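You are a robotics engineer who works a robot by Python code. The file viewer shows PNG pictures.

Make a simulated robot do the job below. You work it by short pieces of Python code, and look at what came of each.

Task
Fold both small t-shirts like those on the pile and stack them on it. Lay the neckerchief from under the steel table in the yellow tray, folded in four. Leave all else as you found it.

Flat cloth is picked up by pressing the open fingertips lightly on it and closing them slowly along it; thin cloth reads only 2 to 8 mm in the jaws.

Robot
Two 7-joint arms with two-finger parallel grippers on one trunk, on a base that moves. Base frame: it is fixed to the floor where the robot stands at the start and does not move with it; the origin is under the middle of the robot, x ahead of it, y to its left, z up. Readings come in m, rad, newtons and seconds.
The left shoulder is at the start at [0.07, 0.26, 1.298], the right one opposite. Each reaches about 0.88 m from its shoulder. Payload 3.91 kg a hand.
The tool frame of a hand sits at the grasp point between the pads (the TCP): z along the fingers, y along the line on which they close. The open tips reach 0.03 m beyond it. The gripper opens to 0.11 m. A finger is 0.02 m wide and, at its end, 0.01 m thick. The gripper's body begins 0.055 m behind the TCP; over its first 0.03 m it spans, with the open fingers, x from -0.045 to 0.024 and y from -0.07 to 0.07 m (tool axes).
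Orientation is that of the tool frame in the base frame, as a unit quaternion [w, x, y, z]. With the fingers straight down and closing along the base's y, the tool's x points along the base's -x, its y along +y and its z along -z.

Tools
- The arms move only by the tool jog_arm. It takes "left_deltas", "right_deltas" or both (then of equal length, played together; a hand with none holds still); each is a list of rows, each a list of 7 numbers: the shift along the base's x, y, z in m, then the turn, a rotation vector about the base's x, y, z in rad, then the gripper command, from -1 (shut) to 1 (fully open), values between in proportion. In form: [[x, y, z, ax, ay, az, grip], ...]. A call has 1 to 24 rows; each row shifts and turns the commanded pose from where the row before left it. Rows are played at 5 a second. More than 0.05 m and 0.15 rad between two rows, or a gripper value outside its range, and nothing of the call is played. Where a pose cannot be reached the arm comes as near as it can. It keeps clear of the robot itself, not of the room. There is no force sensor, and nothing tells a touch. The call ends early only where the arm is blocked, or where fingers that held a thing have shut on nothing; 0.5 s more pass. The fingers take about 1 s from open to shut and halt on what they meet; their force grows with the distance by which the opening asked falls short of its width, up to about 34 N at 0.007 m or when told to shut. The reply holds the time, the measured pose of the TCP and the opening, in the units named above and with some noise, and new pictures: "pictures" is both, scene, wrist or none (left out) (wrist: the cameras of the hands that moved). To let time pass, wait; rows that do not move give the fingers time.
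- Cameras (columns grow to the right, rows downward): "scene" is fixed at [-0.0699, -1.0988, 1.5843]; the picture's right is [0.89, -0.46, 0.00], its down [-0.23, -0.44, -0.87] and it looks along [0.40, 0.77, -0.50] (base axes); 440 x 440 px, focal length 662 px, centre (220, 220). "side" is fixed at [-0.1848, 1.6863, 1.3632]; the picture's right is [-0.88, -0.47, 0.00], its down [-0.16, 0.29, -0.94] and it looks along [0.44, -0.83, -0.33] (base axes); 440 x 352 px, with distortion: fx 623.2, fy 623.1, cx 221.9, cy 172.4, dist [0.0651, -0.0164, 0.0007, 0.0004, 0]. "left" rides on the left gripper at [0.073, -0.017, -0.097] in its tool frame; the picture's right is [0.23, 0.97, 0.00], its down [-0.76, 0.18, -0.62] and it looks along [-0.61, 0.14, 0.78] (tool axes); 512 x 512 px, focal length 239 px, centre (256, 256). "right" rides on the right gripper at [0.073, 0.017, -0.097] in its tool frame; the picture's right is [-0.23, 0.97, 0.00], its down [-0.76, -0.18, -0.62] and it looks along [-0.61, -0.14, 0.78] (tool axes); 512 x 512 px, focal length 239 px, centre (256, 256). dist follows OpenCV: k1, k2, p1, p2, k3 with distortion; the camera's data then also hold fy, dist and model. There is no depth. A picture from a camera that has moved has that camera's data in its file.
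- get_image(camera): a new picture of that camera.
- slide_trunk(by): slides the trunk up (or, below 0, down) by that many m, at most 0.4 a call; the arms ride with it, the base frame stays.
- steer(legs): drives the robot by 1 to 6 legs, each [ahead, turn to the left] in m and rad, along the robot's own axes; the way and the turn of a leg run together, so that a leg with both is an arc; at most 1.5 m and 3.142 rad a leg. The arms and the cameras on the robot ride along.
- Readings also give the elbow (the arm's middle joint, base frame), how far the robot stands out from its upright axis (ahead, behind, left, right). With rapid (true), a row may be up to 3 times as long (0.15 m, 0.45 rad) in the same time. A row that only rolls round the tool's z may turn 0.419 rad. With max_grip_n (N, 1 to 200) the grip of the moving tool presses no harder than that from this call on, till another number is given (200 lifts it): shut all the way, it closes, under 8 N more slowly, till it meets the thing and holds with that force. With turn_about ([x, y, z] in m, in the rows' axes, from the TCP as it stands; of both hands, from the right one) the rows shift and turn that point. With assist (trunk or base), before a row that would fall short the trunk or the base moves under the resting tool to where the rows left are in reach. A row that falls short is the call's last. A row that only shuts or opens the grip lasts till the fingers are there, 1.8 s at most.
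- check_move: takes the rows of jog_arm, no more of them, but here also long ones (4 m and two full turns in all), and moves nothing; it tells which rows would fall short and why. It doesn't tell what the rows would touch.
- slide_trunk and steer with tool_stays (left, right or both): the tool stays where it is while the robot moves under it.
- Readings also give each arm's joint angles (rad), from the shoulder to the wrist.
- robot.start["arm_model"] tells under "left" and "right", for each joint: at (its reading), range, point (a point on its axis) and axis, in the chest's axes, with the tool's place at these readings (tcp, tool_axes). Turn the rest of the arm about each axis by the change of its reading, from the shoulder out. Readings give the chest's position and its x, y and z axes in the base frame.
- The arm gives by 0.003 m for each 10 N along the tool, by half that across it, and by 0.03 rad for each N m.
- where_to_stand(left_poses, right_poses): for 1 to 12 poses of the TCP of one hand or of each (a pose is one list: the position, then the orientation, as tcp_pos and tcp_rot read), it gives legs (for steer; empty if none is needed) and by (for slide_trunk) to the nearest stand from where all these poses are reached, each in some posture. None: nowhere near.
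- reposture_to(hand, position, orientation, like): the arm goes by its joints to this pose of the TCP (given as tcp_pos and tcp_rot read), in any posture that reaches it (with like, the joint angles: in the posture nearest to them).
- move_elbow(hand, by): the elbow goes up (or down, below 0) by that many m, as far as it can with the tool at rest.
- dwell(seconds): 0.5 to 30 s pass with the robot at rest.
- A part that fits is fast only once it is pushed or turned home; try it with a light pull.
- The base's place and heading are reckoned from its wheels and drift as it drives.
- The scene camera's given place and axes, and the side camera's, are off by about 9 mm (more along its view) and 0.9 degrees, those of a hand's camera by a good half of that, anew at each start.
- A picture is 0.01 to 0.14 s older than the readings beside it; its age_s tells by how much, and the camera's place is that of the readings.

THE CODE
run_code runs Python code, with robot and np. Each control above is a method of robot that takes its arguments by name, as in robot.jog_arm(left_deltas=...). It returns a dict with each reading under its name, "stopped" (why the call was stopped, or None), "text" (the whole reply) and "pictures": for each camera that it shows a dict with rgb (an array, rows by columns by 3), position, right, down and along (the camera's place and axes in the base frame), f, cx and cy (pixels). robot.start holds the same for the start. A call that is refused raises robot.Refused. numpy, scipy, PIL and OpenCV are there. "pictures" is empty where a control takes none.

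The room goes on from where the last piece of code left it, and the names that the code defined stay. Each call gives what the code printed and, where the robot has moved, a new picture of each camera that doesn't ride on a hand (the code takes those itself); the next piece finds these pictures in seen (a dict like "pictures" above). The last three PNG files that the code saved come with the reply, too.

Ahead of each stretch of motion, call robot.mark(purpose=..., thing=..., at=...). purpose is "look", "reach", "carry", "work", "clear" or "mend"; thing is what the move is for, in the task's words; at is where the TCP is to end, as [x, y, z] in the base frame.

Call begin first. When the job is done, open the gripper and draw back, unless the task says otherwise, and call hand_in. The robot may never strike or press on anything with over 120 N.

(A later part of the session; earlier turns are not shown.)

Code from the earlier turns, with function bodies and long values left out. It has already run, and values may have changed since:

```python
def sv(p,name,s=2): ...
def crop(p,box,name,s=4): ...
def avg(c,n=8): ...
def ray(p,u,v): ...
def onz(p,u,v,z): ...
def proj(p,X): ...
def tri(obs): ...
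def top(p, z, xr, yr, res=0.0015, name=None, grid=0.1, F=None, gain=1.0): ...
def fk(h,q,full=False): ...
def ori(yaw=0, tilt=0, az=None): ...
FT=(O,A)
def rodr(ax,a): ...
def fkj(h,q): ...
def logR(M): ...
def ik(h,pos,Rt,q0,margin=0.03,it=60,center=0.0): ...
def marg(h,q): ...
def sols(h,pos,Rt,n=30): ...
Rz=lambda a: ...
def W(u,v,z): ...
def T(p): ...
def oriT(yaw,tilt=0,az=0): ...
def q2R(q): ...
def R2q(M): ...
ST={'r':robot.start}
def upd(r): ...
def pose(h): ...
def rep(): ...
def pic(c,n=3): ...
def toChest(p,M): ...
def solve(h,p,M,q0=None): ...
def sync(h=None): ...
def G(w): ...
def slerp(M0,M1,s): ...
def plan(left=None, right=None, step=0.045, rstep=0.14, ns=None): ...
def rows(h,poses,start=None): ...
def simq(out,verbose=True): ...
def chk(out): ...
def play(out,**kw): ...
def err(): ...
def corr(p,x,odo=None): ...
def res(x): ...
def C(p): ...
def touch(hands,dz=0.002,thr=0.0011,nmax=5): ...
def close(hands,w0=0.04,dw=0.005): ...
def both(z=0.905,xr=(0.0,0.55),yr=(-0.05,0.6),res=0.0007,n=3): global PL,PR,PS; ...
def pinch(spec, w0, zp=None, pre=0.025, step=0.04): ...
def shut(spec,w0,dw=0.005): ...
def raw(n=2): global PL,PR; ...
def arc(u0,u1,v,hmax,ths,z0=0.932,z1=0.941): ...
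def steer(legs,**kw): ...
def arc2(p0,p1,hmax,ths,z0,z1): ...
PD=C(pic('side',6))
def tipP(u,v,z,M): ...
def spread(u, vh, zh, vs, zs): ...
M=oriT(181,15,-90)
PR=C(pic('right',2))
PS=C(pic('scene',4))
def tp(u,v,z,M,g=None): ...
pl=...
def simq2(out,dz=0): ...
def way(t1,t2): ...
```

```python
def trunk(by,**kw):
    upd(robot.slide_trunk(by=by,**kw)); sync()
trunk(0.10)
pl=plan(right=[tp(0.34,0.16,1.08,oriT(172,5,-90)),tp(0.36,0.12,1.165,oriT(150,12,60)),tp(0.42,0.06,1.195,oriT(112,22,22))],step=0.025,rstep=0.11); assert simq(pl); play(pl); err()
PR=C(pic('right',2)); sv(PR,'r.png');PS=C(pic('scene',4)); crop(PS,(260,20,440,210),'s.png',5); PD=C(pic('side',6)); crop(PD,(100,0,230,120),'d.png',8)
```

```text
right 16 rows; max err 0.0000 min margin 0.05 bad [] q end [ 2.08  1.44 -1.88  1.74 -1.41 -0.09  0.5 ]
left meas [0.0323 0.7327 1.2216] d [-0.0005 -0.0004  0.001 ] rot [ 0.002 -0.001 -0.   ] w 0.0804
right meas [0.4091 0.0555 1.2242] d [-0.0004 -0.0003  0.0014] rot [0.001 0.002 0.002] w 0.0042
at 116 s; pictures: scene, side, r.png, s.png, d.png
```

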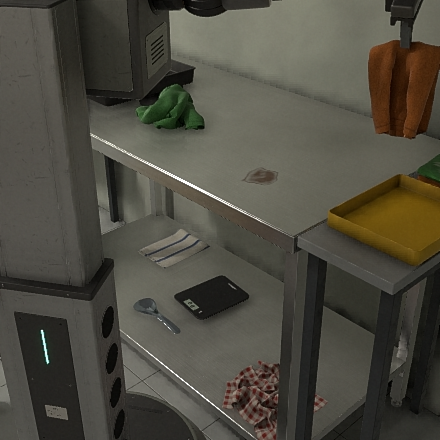

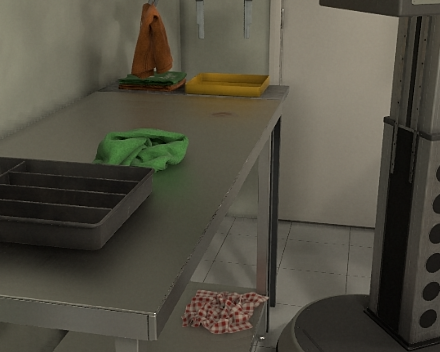

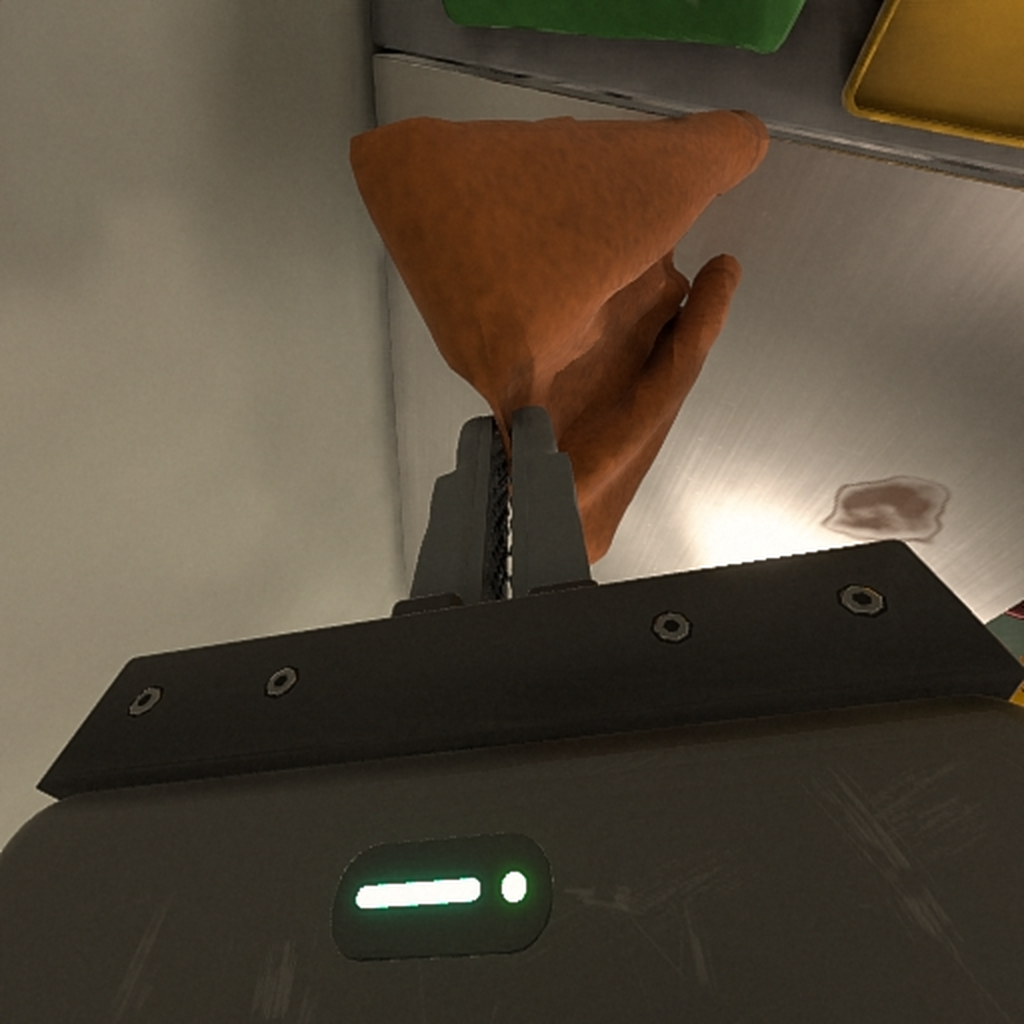

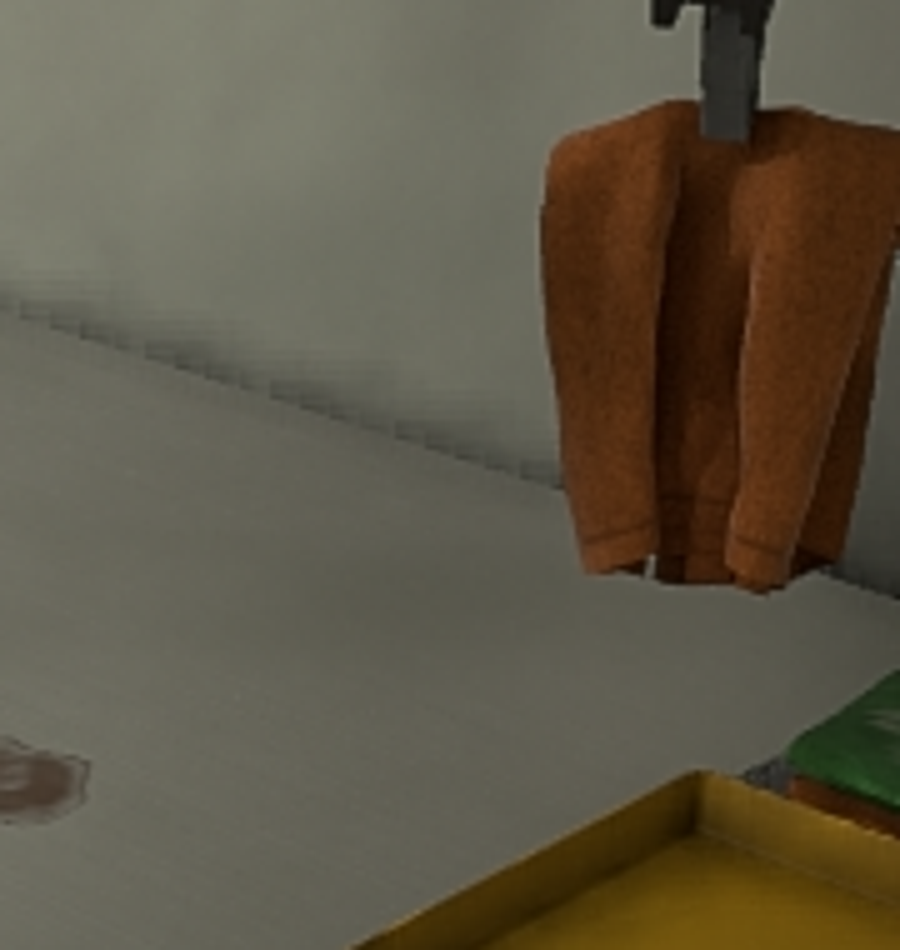

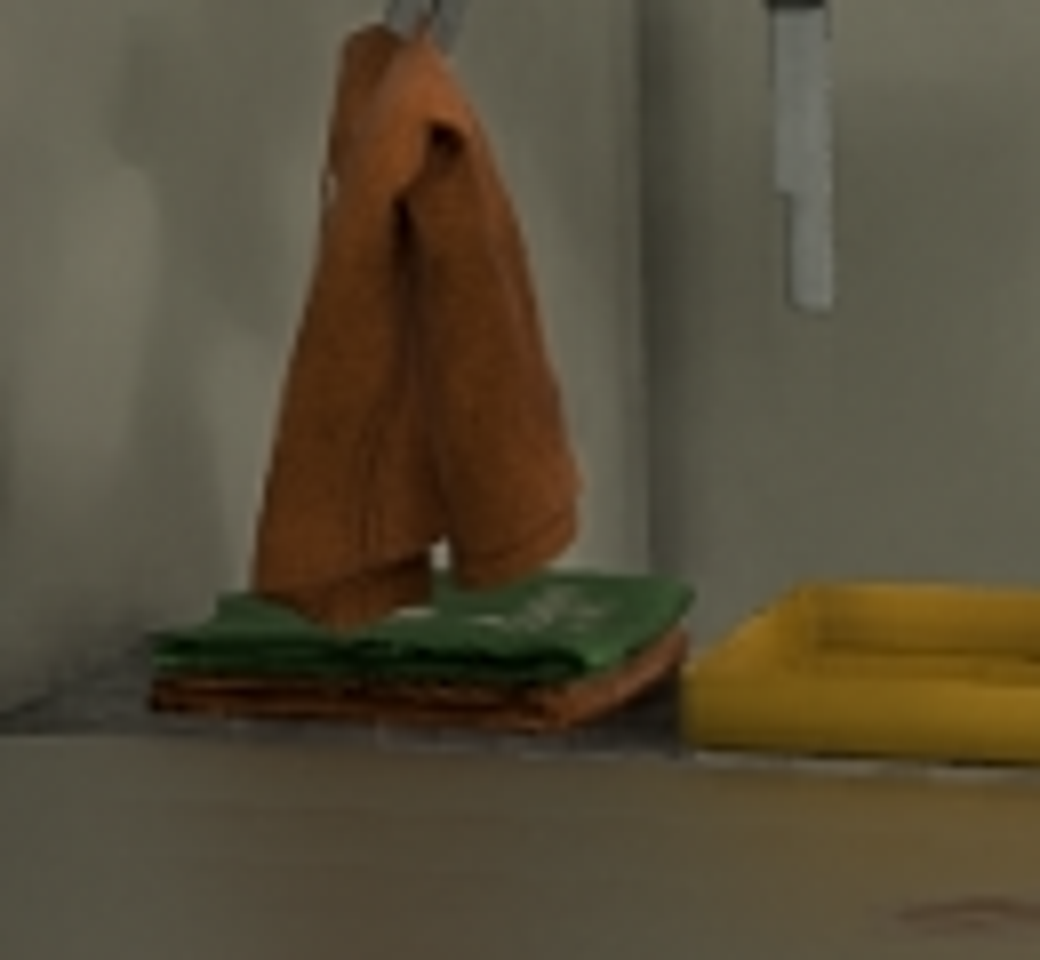

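```python
print('hem bottom',T(tri([(PS,260+760/5,20+590/5),(PD,100+490/8,588/8)])[0]))
pl=plan(right=[tp(0.52,-0.04,1.195,oriT(98,32,8)),tp(0.595,-0.11,1.185,oriT(92,38,2))],step=0.022,rstep=0.11); assert simq(pl); play(pl); err()
PR=C(pic('right',2)); sv(PR,'r.png'); PD=C(pic('side',6)); crop(PD,(90,0,220,120),'d.png',8)
```

```text
hem bottom [0.41294329 0.01371027 0.9788    ]
right 12 rows; max err 0.0000 min margin 0.09 bad [] q end [ 1.58  1.37 -1.47  0.89 -0.99 -0.11  0.03]
left meas [0.0321 0.7328 1.2217] d [-0.0007 -0.0003  0.0011] rot [ 0.002 -0.001 -0.   ] w 0.0804
right meas [ 0.5761 -0.1111  1.2099] d [-0.0005 -0.0005  0.0013] rot [-0.     0.001  0.005] w 0.0042
at 122 s; pictures: scene, side, r.png, d.png
```

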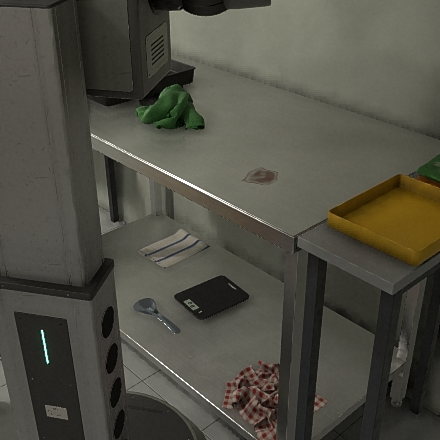

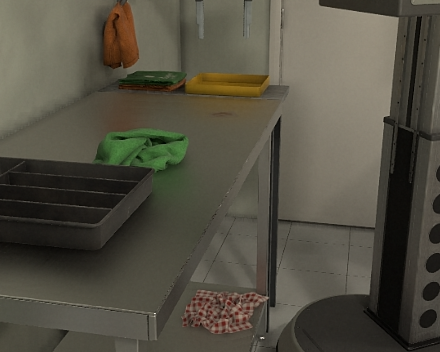

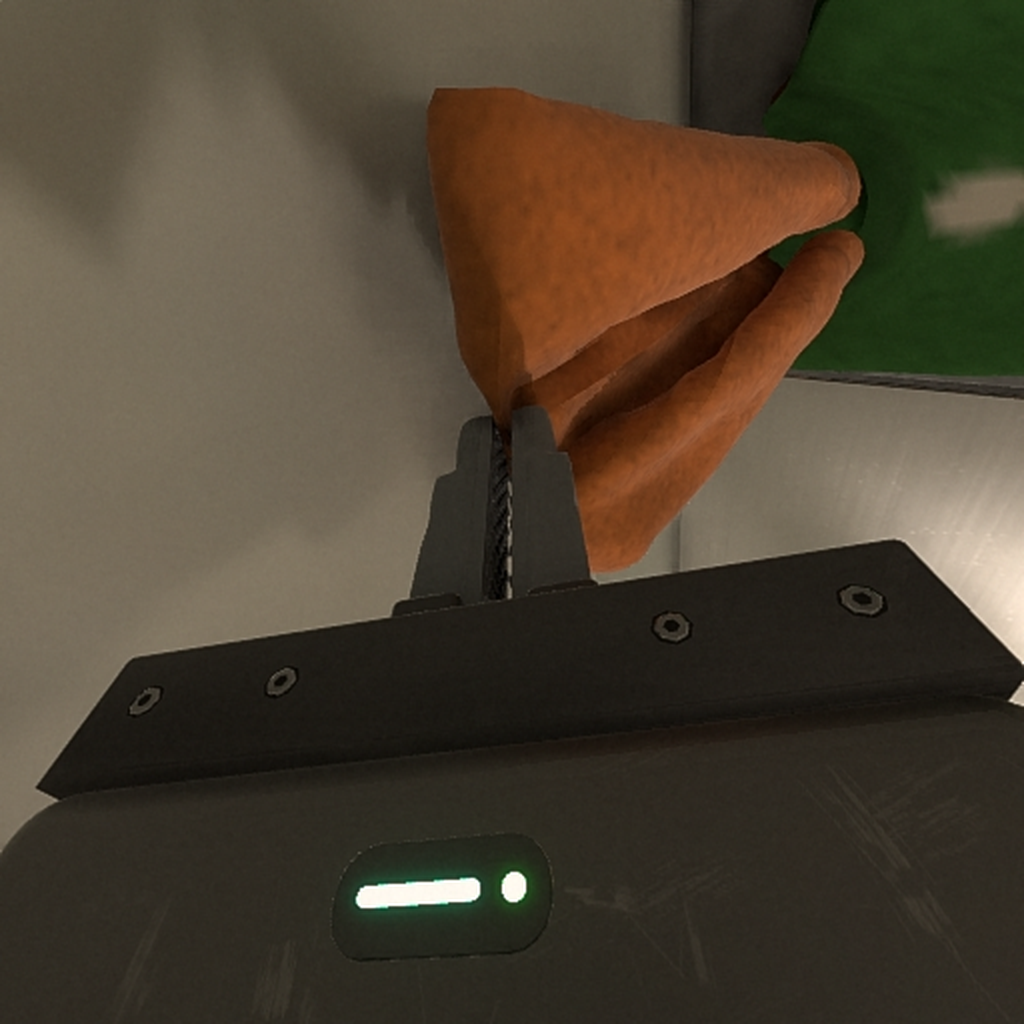

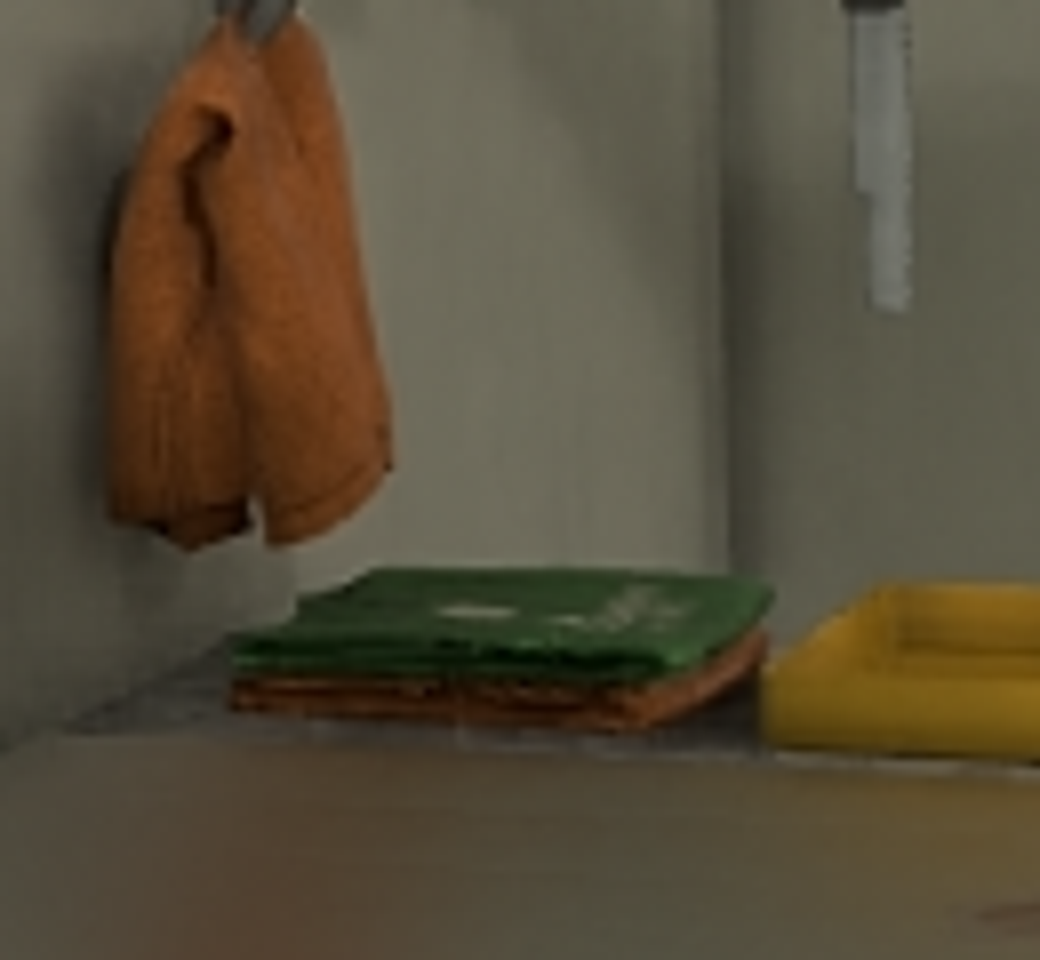

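```python
robot.mark(purpose='mend',thing='folded orange t-shirt',at=W(0.2,0.15,0.95).tolist())
pl=plan(right=[tp(0.52,0.02,1.19,oriT(92,32,2)),tp(0.50,0.14,1.15,oriT(90,30,0)),tp(0.45,0.15,1.10,oriT(90,28,0)),tp(0.31,0.15,0.99,oriT(90,22,0)),tp(0.23,0.15,0.93,oriT(90,20,0)),tp(0.20,0.15,0.918,oriT(90,20,0))],step=[0.03,0.03,0.02,0.022,0.022,0.015]); assert simq(pl); play(pl); err()
PR=C(pic('right',2)); sv(PR,'r.png');PS=C(pic('scene',4)); crop(PS,(230,80,420,220),'s.png',5); PD=C(pic('side',6)); crop(PD,(120,50,250,140),'d.png',8)
```

```text
right 30 rows; max err 0.0000 min margin 0.23 bad [] q end [ 1.07  1.09 -1.84  2.21 -1.11 -0.94  1.62]
left meas [0.0323 0.7331 1.2215] d [-0.0005 -0.0001  0.0009] rot [ 0.002 -0.001 -0.   ] w 0.0804
right meas [0.1885 0.1507 0.9475] d [-0.0013  0.0007  0.0013] rot [-0.    -0.001  0.   ] w 0.0039
at 129 s; pictures: scene, side, r.png, s.png, d.png
```

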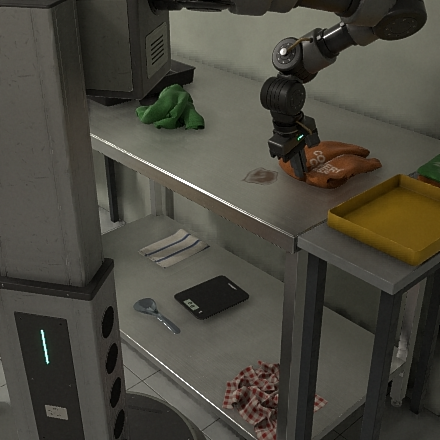

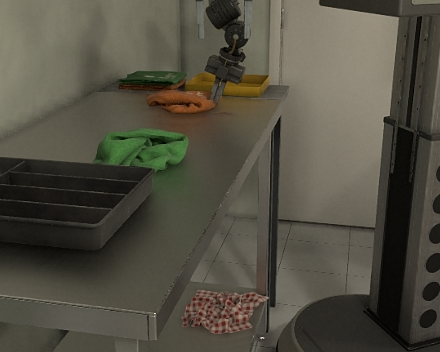

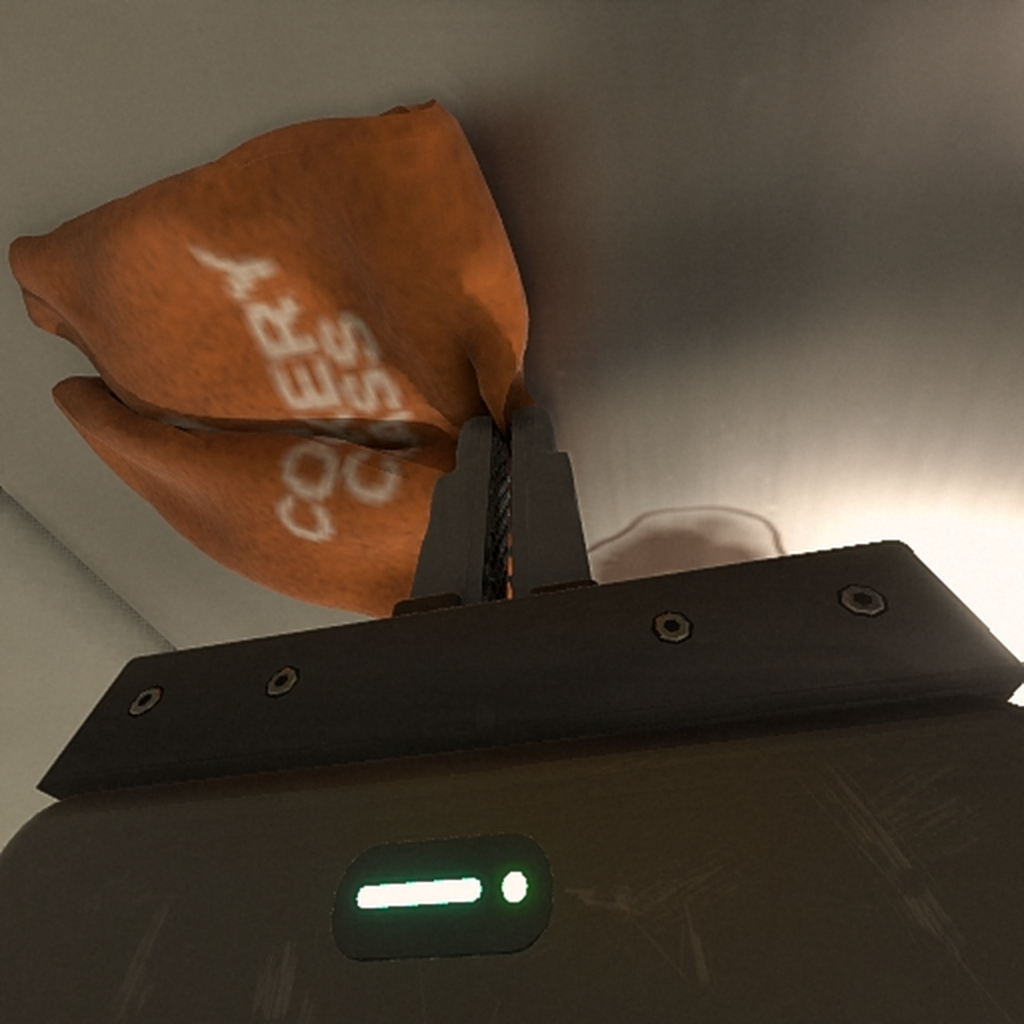

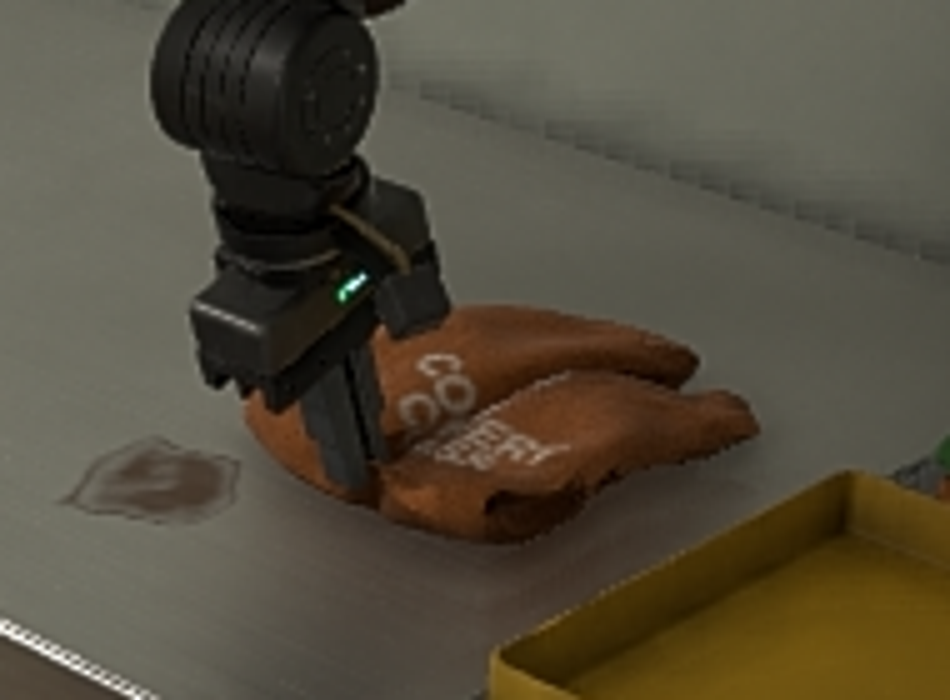

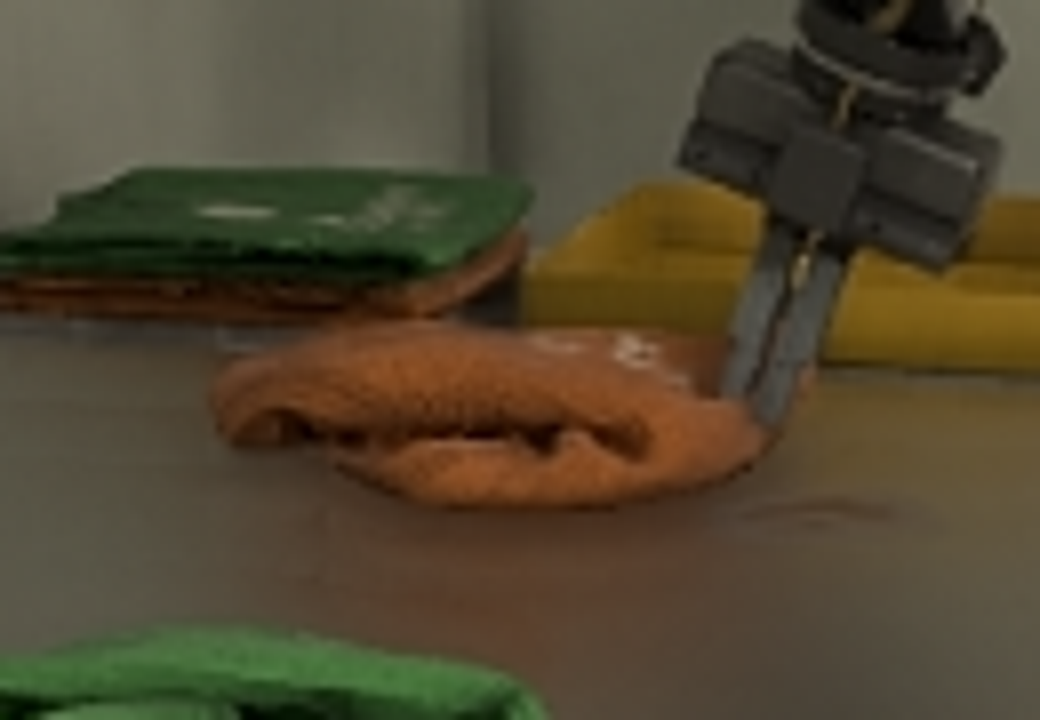

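```python
pl=plan(right=[tp(0.19,0.15,0.917,oriT(90,20,0),G(0.03)),(None,None,None),tp(0.175,0.15,0.96,oriT(90,18,0)),tp(0.22,0.28,1.05,oriT(115,5,0),G(0.06))],ns=[3,1,2,0]); assert simq(pl); play(pl)
steer([[0,-0.72]])
```

```text
right 10 rows; max err 0.0000 min margin 0.13 bad [] q end [ 1.8   0.76 -2.14  2.15 -1.17 -0.17  1.5 ]
t 134.0 base T [-0.321  0.29 ] hd -0.122 chest z 1.3983
left [0.238  0.3859 1.2213] w 0.0804 q [ 2.03  0.32 -2.05  1.7  -1.2   0.4   0.98] elb [0.13 0.59 1.55]
right [ 0.0727 -0.0747  1.0819] w 0.0602 q [ 1.72  0.8  -2.01  2.16 -1.26 -0.18  1.5 ] elb [-0.03 -0.26  1.43]
at 134 s; pictures: scene, side
```

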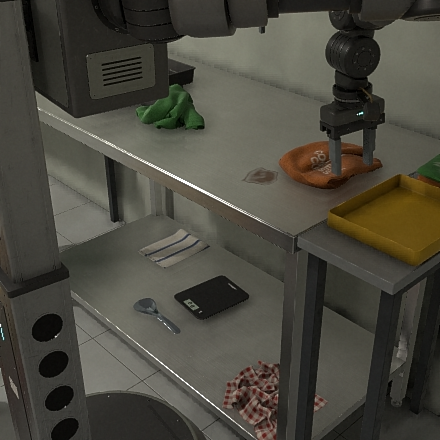

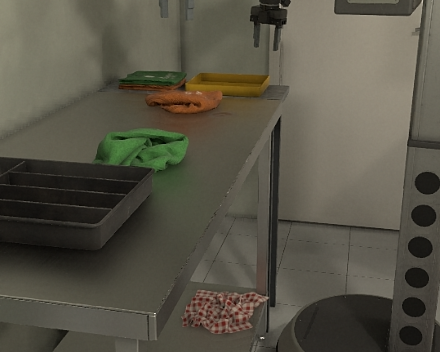

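```python
pl=plan(left=[(W(0.22,0.30,1.07),oriT(-90,10,-90),G(0.06))],right=[(W(0.22,0.03,1.07),oriT(90,10,90),G(0.06))]); assert simq(pl); play(pl)
both(z=0.925,xr=(0.1,0.5),yr=(-0.05,0.35),res=0.0004)
```

```text
left 5 rows; max err 0.0000 min margin 0.37 bad [] q end [ 1.65  0.25 -1.96  1.61 -1.03  0.07  1.5 ]
right 5 rows; max err 0.0000 min margin 0.32 bad [] q end [ 1.65  0.45 -1.99  1.51 -1.05  0.2   0.96]
at 136 s; pictures: scene, side, l.png, r.png, s.png
```

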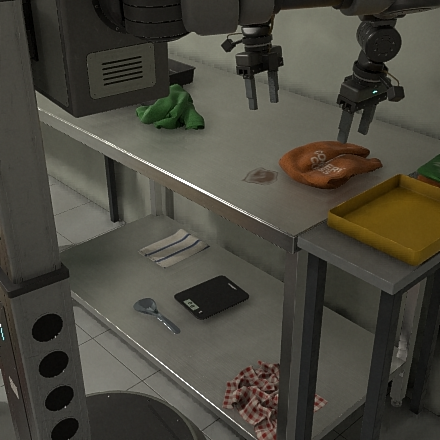

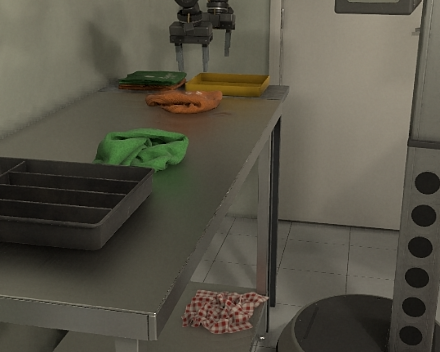

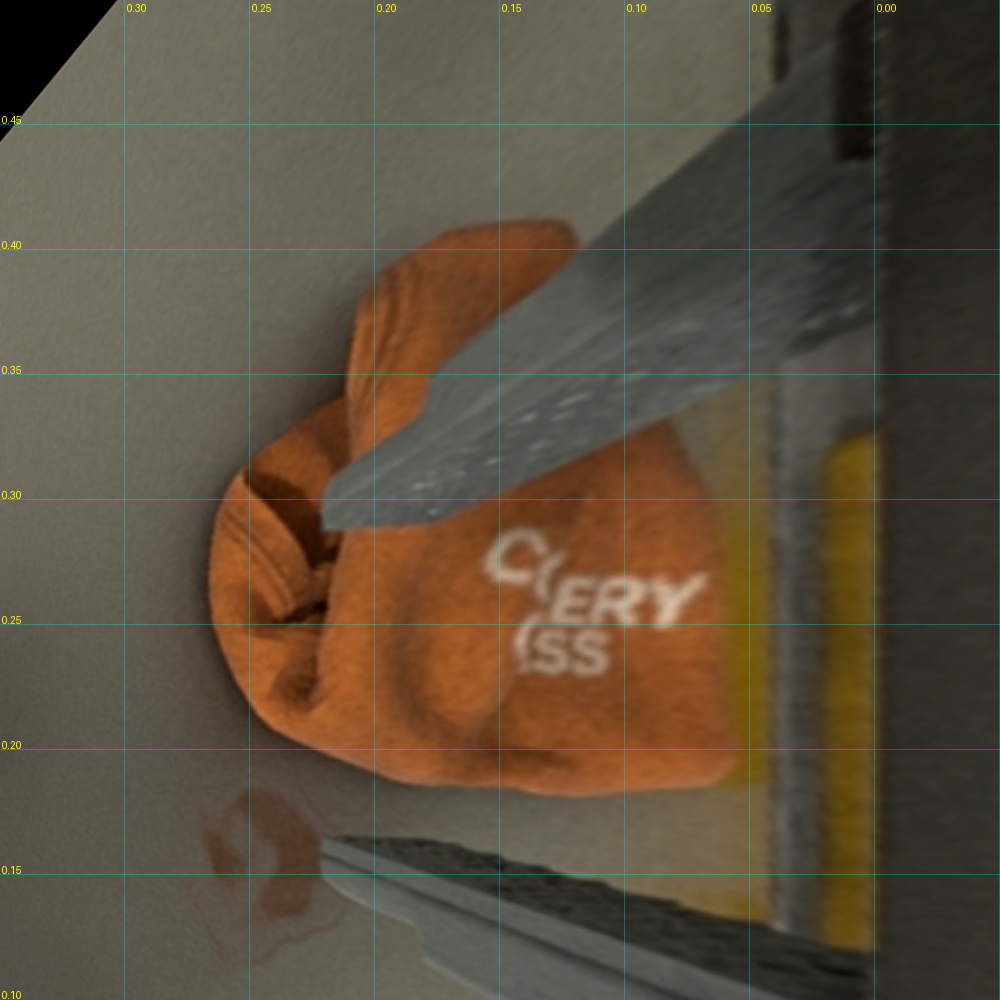

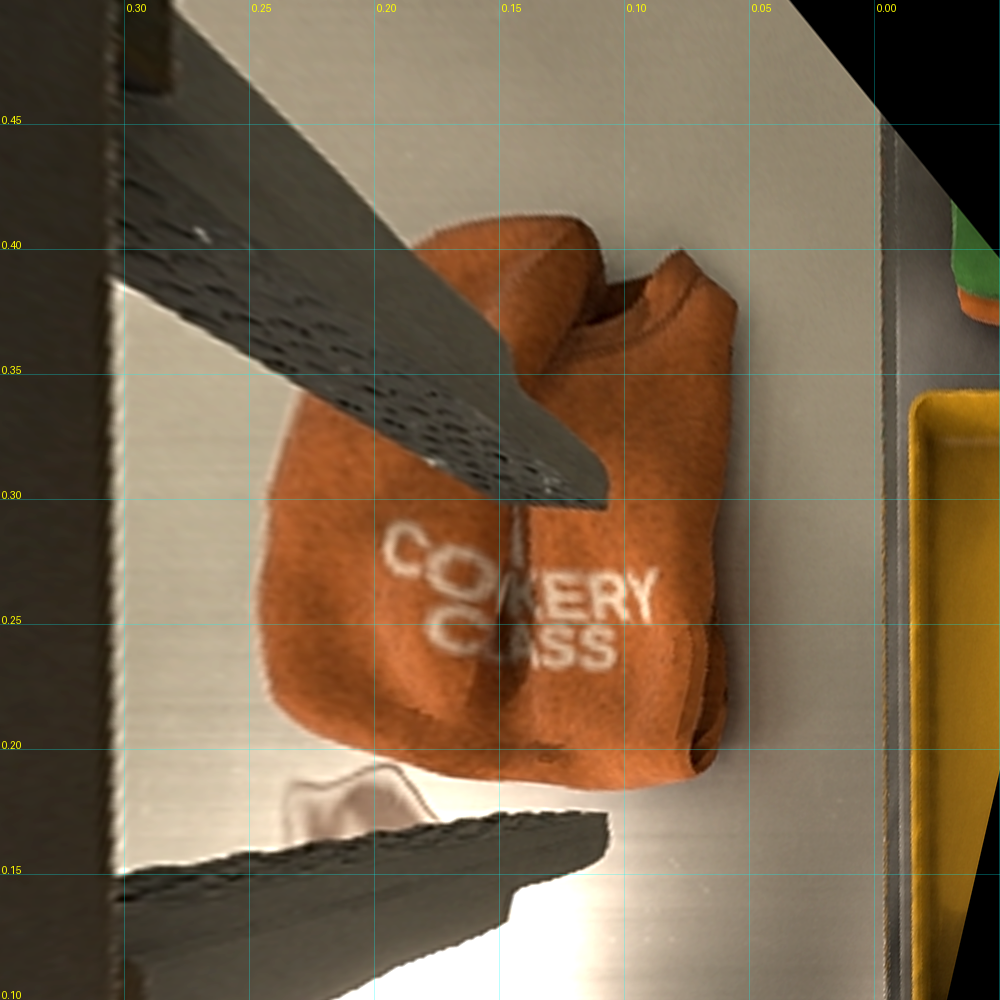

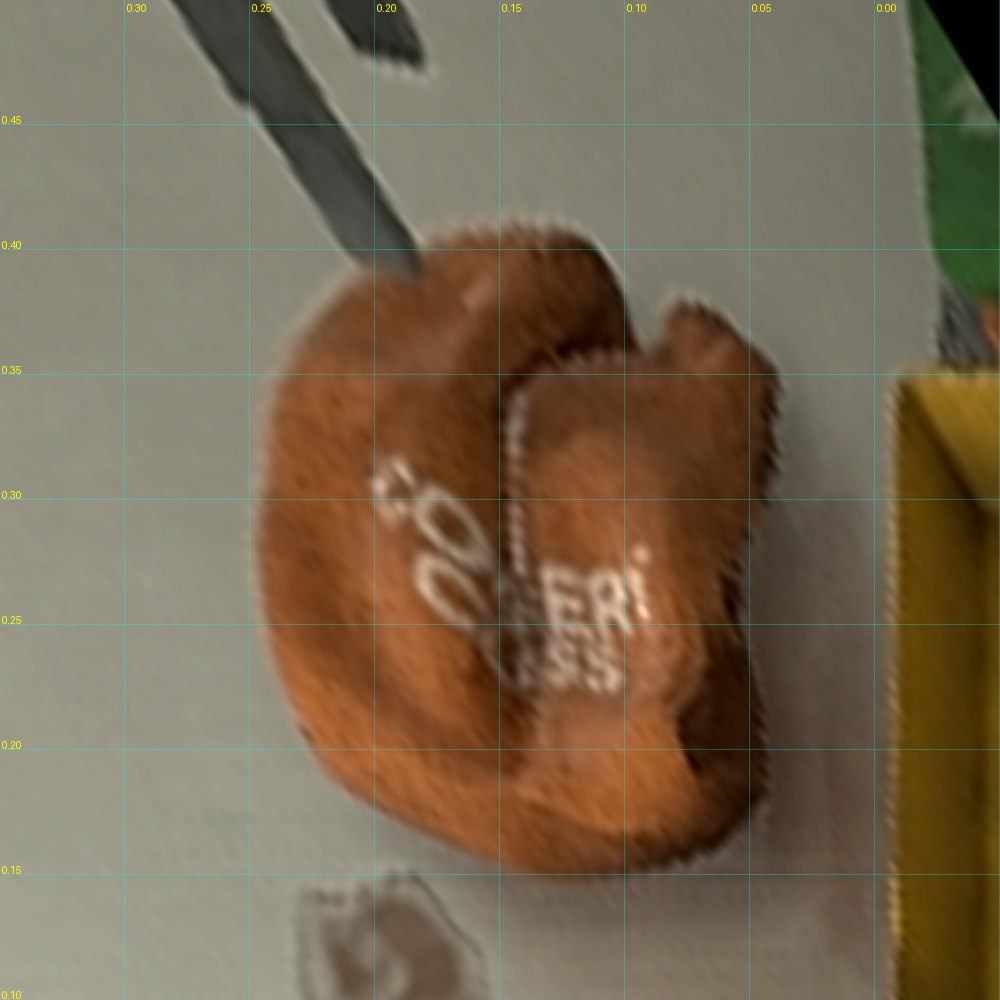

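```python
PL=C(pic('left',8)); 
def cropg(p,box,name,s=4,g=1.5):
    q=dict(p); q['rgb']=np.clip(p['rgb']*g,0,255).astype(np.uint8); crop(q,box,name,s)
cropg(PL,(190,150,380,310),'l.png',6,1.7); cropg(PR,(140,130,330,300),'r.png',6,1.4); PD=C(pic('side',8)); cropg(PD,(135,80,235,125),'d.png',11,1.6)
```

```text
at 136 s; pictures: l.png, r.png, d.png
```

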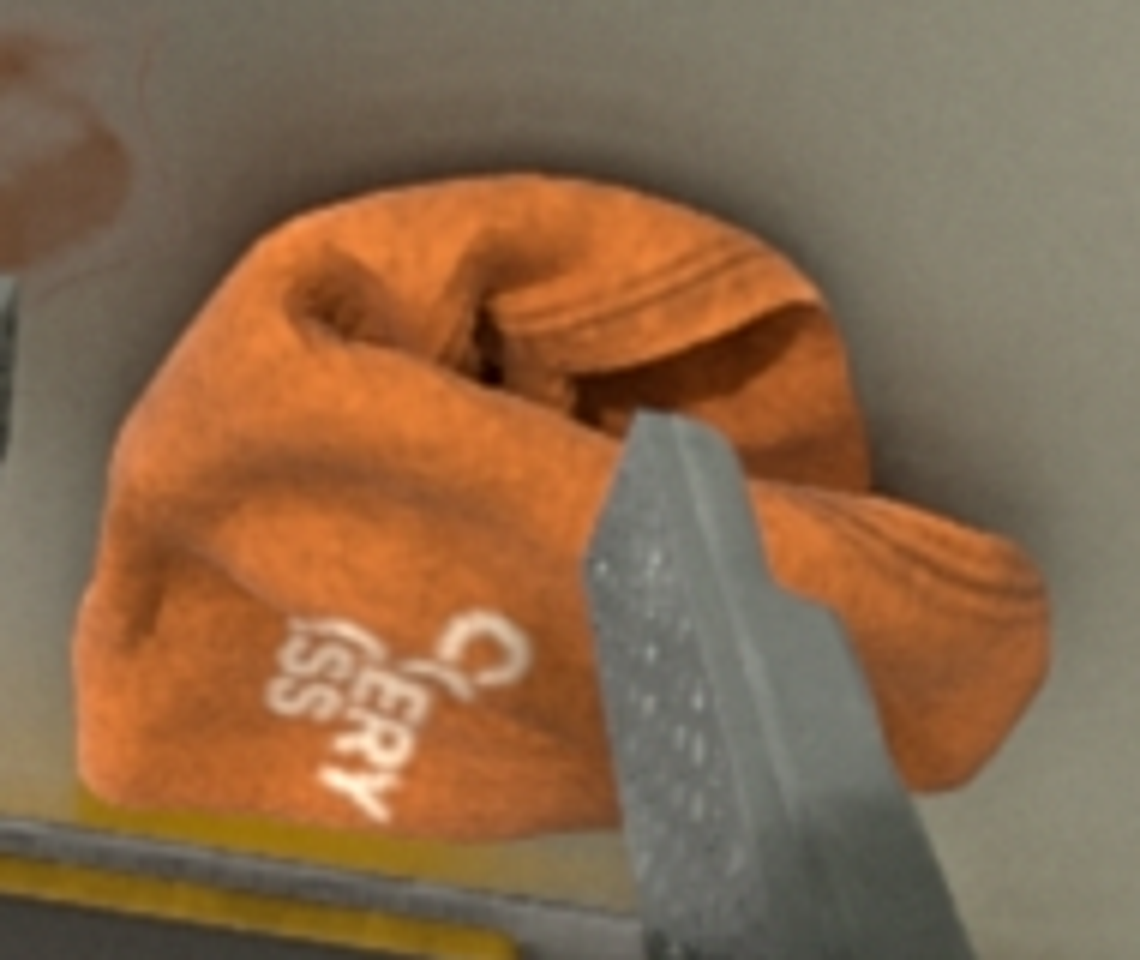

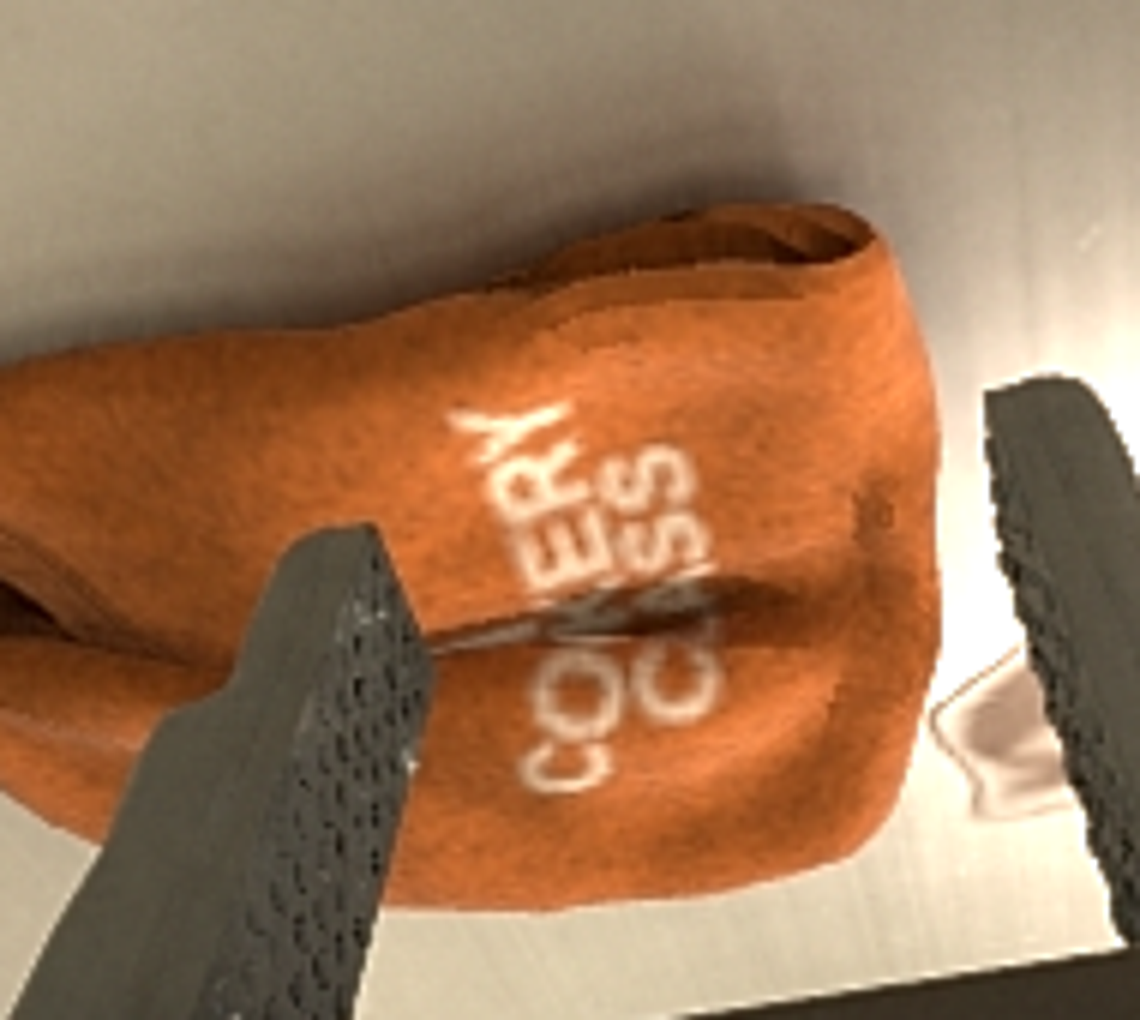

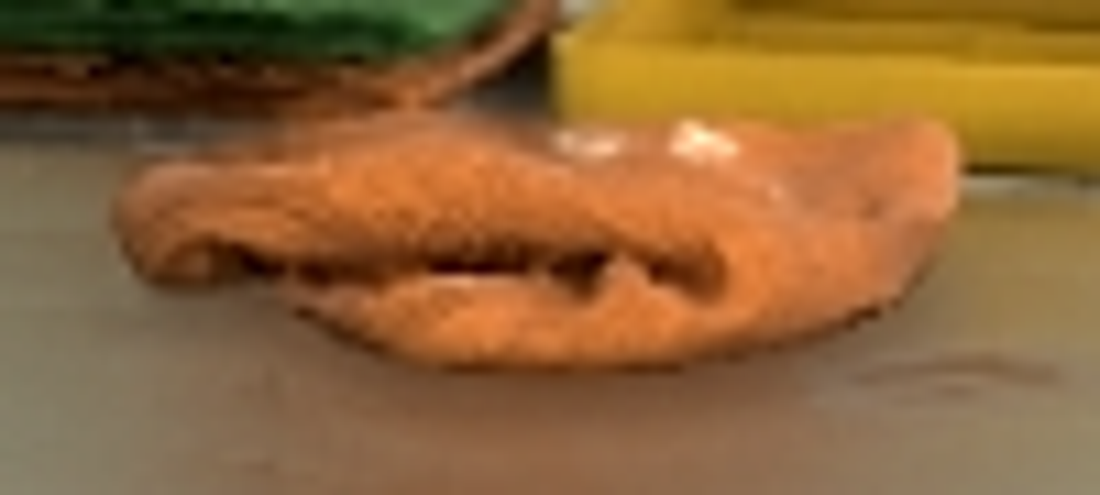

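```python
import copy
def whatif(out,turn=0,dz=0):
    r0=ST['r']; r=dict(r0); Q=Rz(turn); r['chest axes']=(np.array(r0['chest axes'])@Q.T).tolist(); r['chest position']=[*r0['chest position'][:2],r0['chest position'][2]+dz]
    ST['r']=r
    try: return simq(out)
    finally: ST['r']=r0
for turn,dz in((0,0),(0,-0.12),(-0.15,-0.08),(-0.25,-0.08),(-0.3,0)):
  for t in (15,25):
    print(turn,dz,t,end=' '); whatif(plan(left=[tp(0.365,0.07,0.905,oriT(-188,t,-8))]),turn,dz)
top(PR,0.91,(0.28,0.44),(0.02,0.22),res=0.0002,F=FT,grid=0.02,name='a.png',gain=1.5)
```

```text
0 0 15 left 13 rows; max err 0.0913 min margin 0.02 bad [7, 8, 9, 10, 11, 12] q end [ 1.44 -0.38 -2.55  0.75 -0.53  0.14 -0.11]
0 0 25 left 13 rows; max err 0.1350 min margin 0.02 bad [9, 10, 11, 12] q end [ 0.82 -0.38 -0.44  0.55  0.07 -1.26 -2.38]
0 -0.12 15 left 13 rows; max err 0.2141 min margin 0.02 bad [8, 9, 10, 11, 12] q end [ 1.65 -0.38 -2.48  0.84 -0.89  0.73  0.26]
0 -0.12 25 left 13 rows; max err 0.0668 min margin 0.02 bad [11, 12] q end [ 1.08 -0.38 -0.54  0.57 -0.5  -1.38 -1.89]
-0.15 -0.08 15 left 13 rows; max err 0.0254 min margin 0.02 bad [11, 12] q end [ 1.47 -0.38 -2.55  0.48 -0.77  0.46 -0.19]
-0.15 -0.08 25 left 13 rows; max err 0.0001 min margin 0.05 bad [] q end [ 1.14 -0.27 -0.91  0.43 -0.73 -1.01 -1.52]
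-0.25 -0.08 15 left 13 rows; max err 0.0033 min margin 0.02 bad [12] q end [ 1.43 -0.34 -2.55  0.36 -0.87  0.52 -0.26]
-0.25 -0.08 25 left 13 rows; max err 0.0000 min margin 0.23 bad [] q end [ 1.36 -0.17 -1.76  0.57 -1.07 -0.34 -0.62]
-0.3 0 15 left 13 rows; max err 0.0290 min margin 0.02 bad [12] q end [ 1.41 -0.19 -2.55  0.61 -0.68  0.31 -0.05]
-0.3 0 25 left 13 rows; max err 0.0000 min margin 0.26 bad [] q end [ 1.16 -0.14 -1.48  0.4  -0.87 -0.56 -0.97]
at 136 s; pictures: a.png
```

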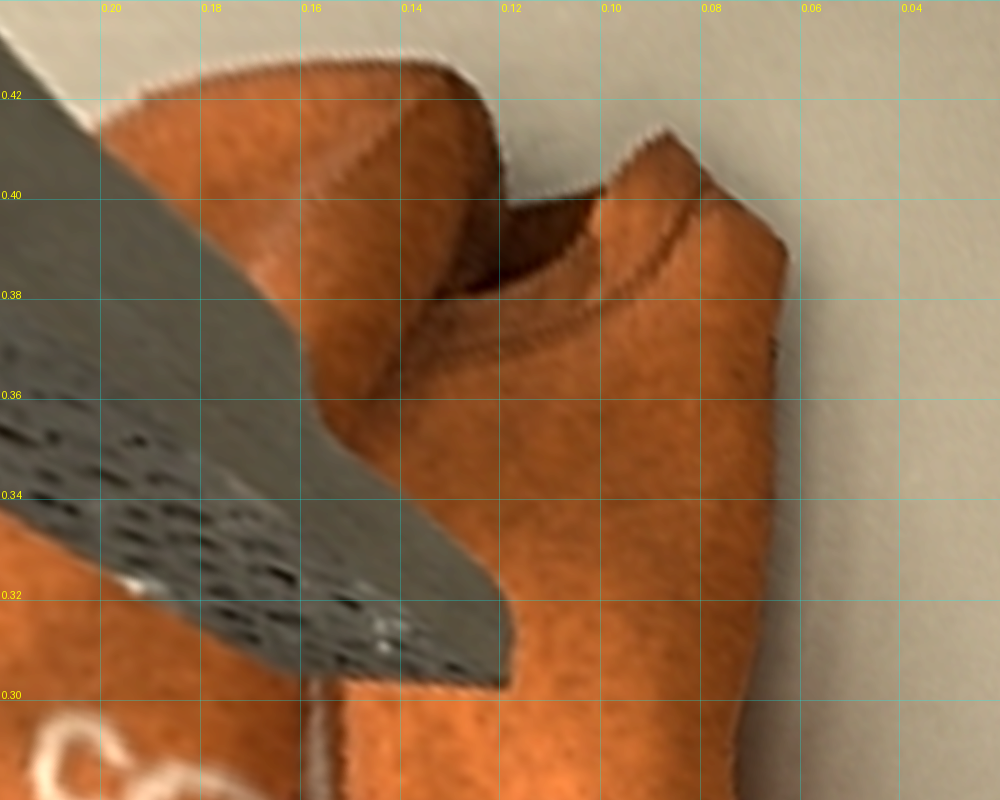

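```python
robot.mark(purpose='mend',thing='orange t-shirt',at=W(0.36,0.075,0.935).tolist())
steer([[0,-0.32]])
M=oriT(-183,28,-3)
pl=plan(left=[tp(0.365,0.075,0.975,M,G(0.045))]); assert simq(pl); play(pl); err()
PL=C(pic('left',4)); top(PL,0.91,(0.28,0.44),(0.02,0.22),res=0.0002,F=FT,grid=0.02,name='a.png',gain=1.5); sv(PL,'l.png')
```

```text
t 138.4 base T [-0.324  0.291] hd -0.462 chest z 1.3999
left [0.1934 0.1204 1.0697] w 0.0605 q [ 1.66  0.24 -1.99  1.61 -0.99  0.08  1.5 ] elb [0.22 0.38 1.42]
right [ 0.1031 -0.1343  1.0696] w 0.0602 q [ 1.62  0.46 -1.93  1.5  -1.09  0.18  0.94] elb [-0.12 -0.26  1.41]
left 11 rows; max err 0.0000 min margin 0.31 bad [] q end [ 1.36 -0.01 -1.8   0.82 -1.1  -0.46 -0.35]
left meas [0.3519 0.0761 1.0012] d [ 0.001   0.0004 -0.0003] rot [0.    0.001 0.003] w 0.0465
right meas [ 0.1036 -0.1336  1.0696] d [0.0005 0.0007 0.    ] rot [0. 0. 0.] w 0.0602
at 141 s; pictures: scene, side, a.png, l.png
```

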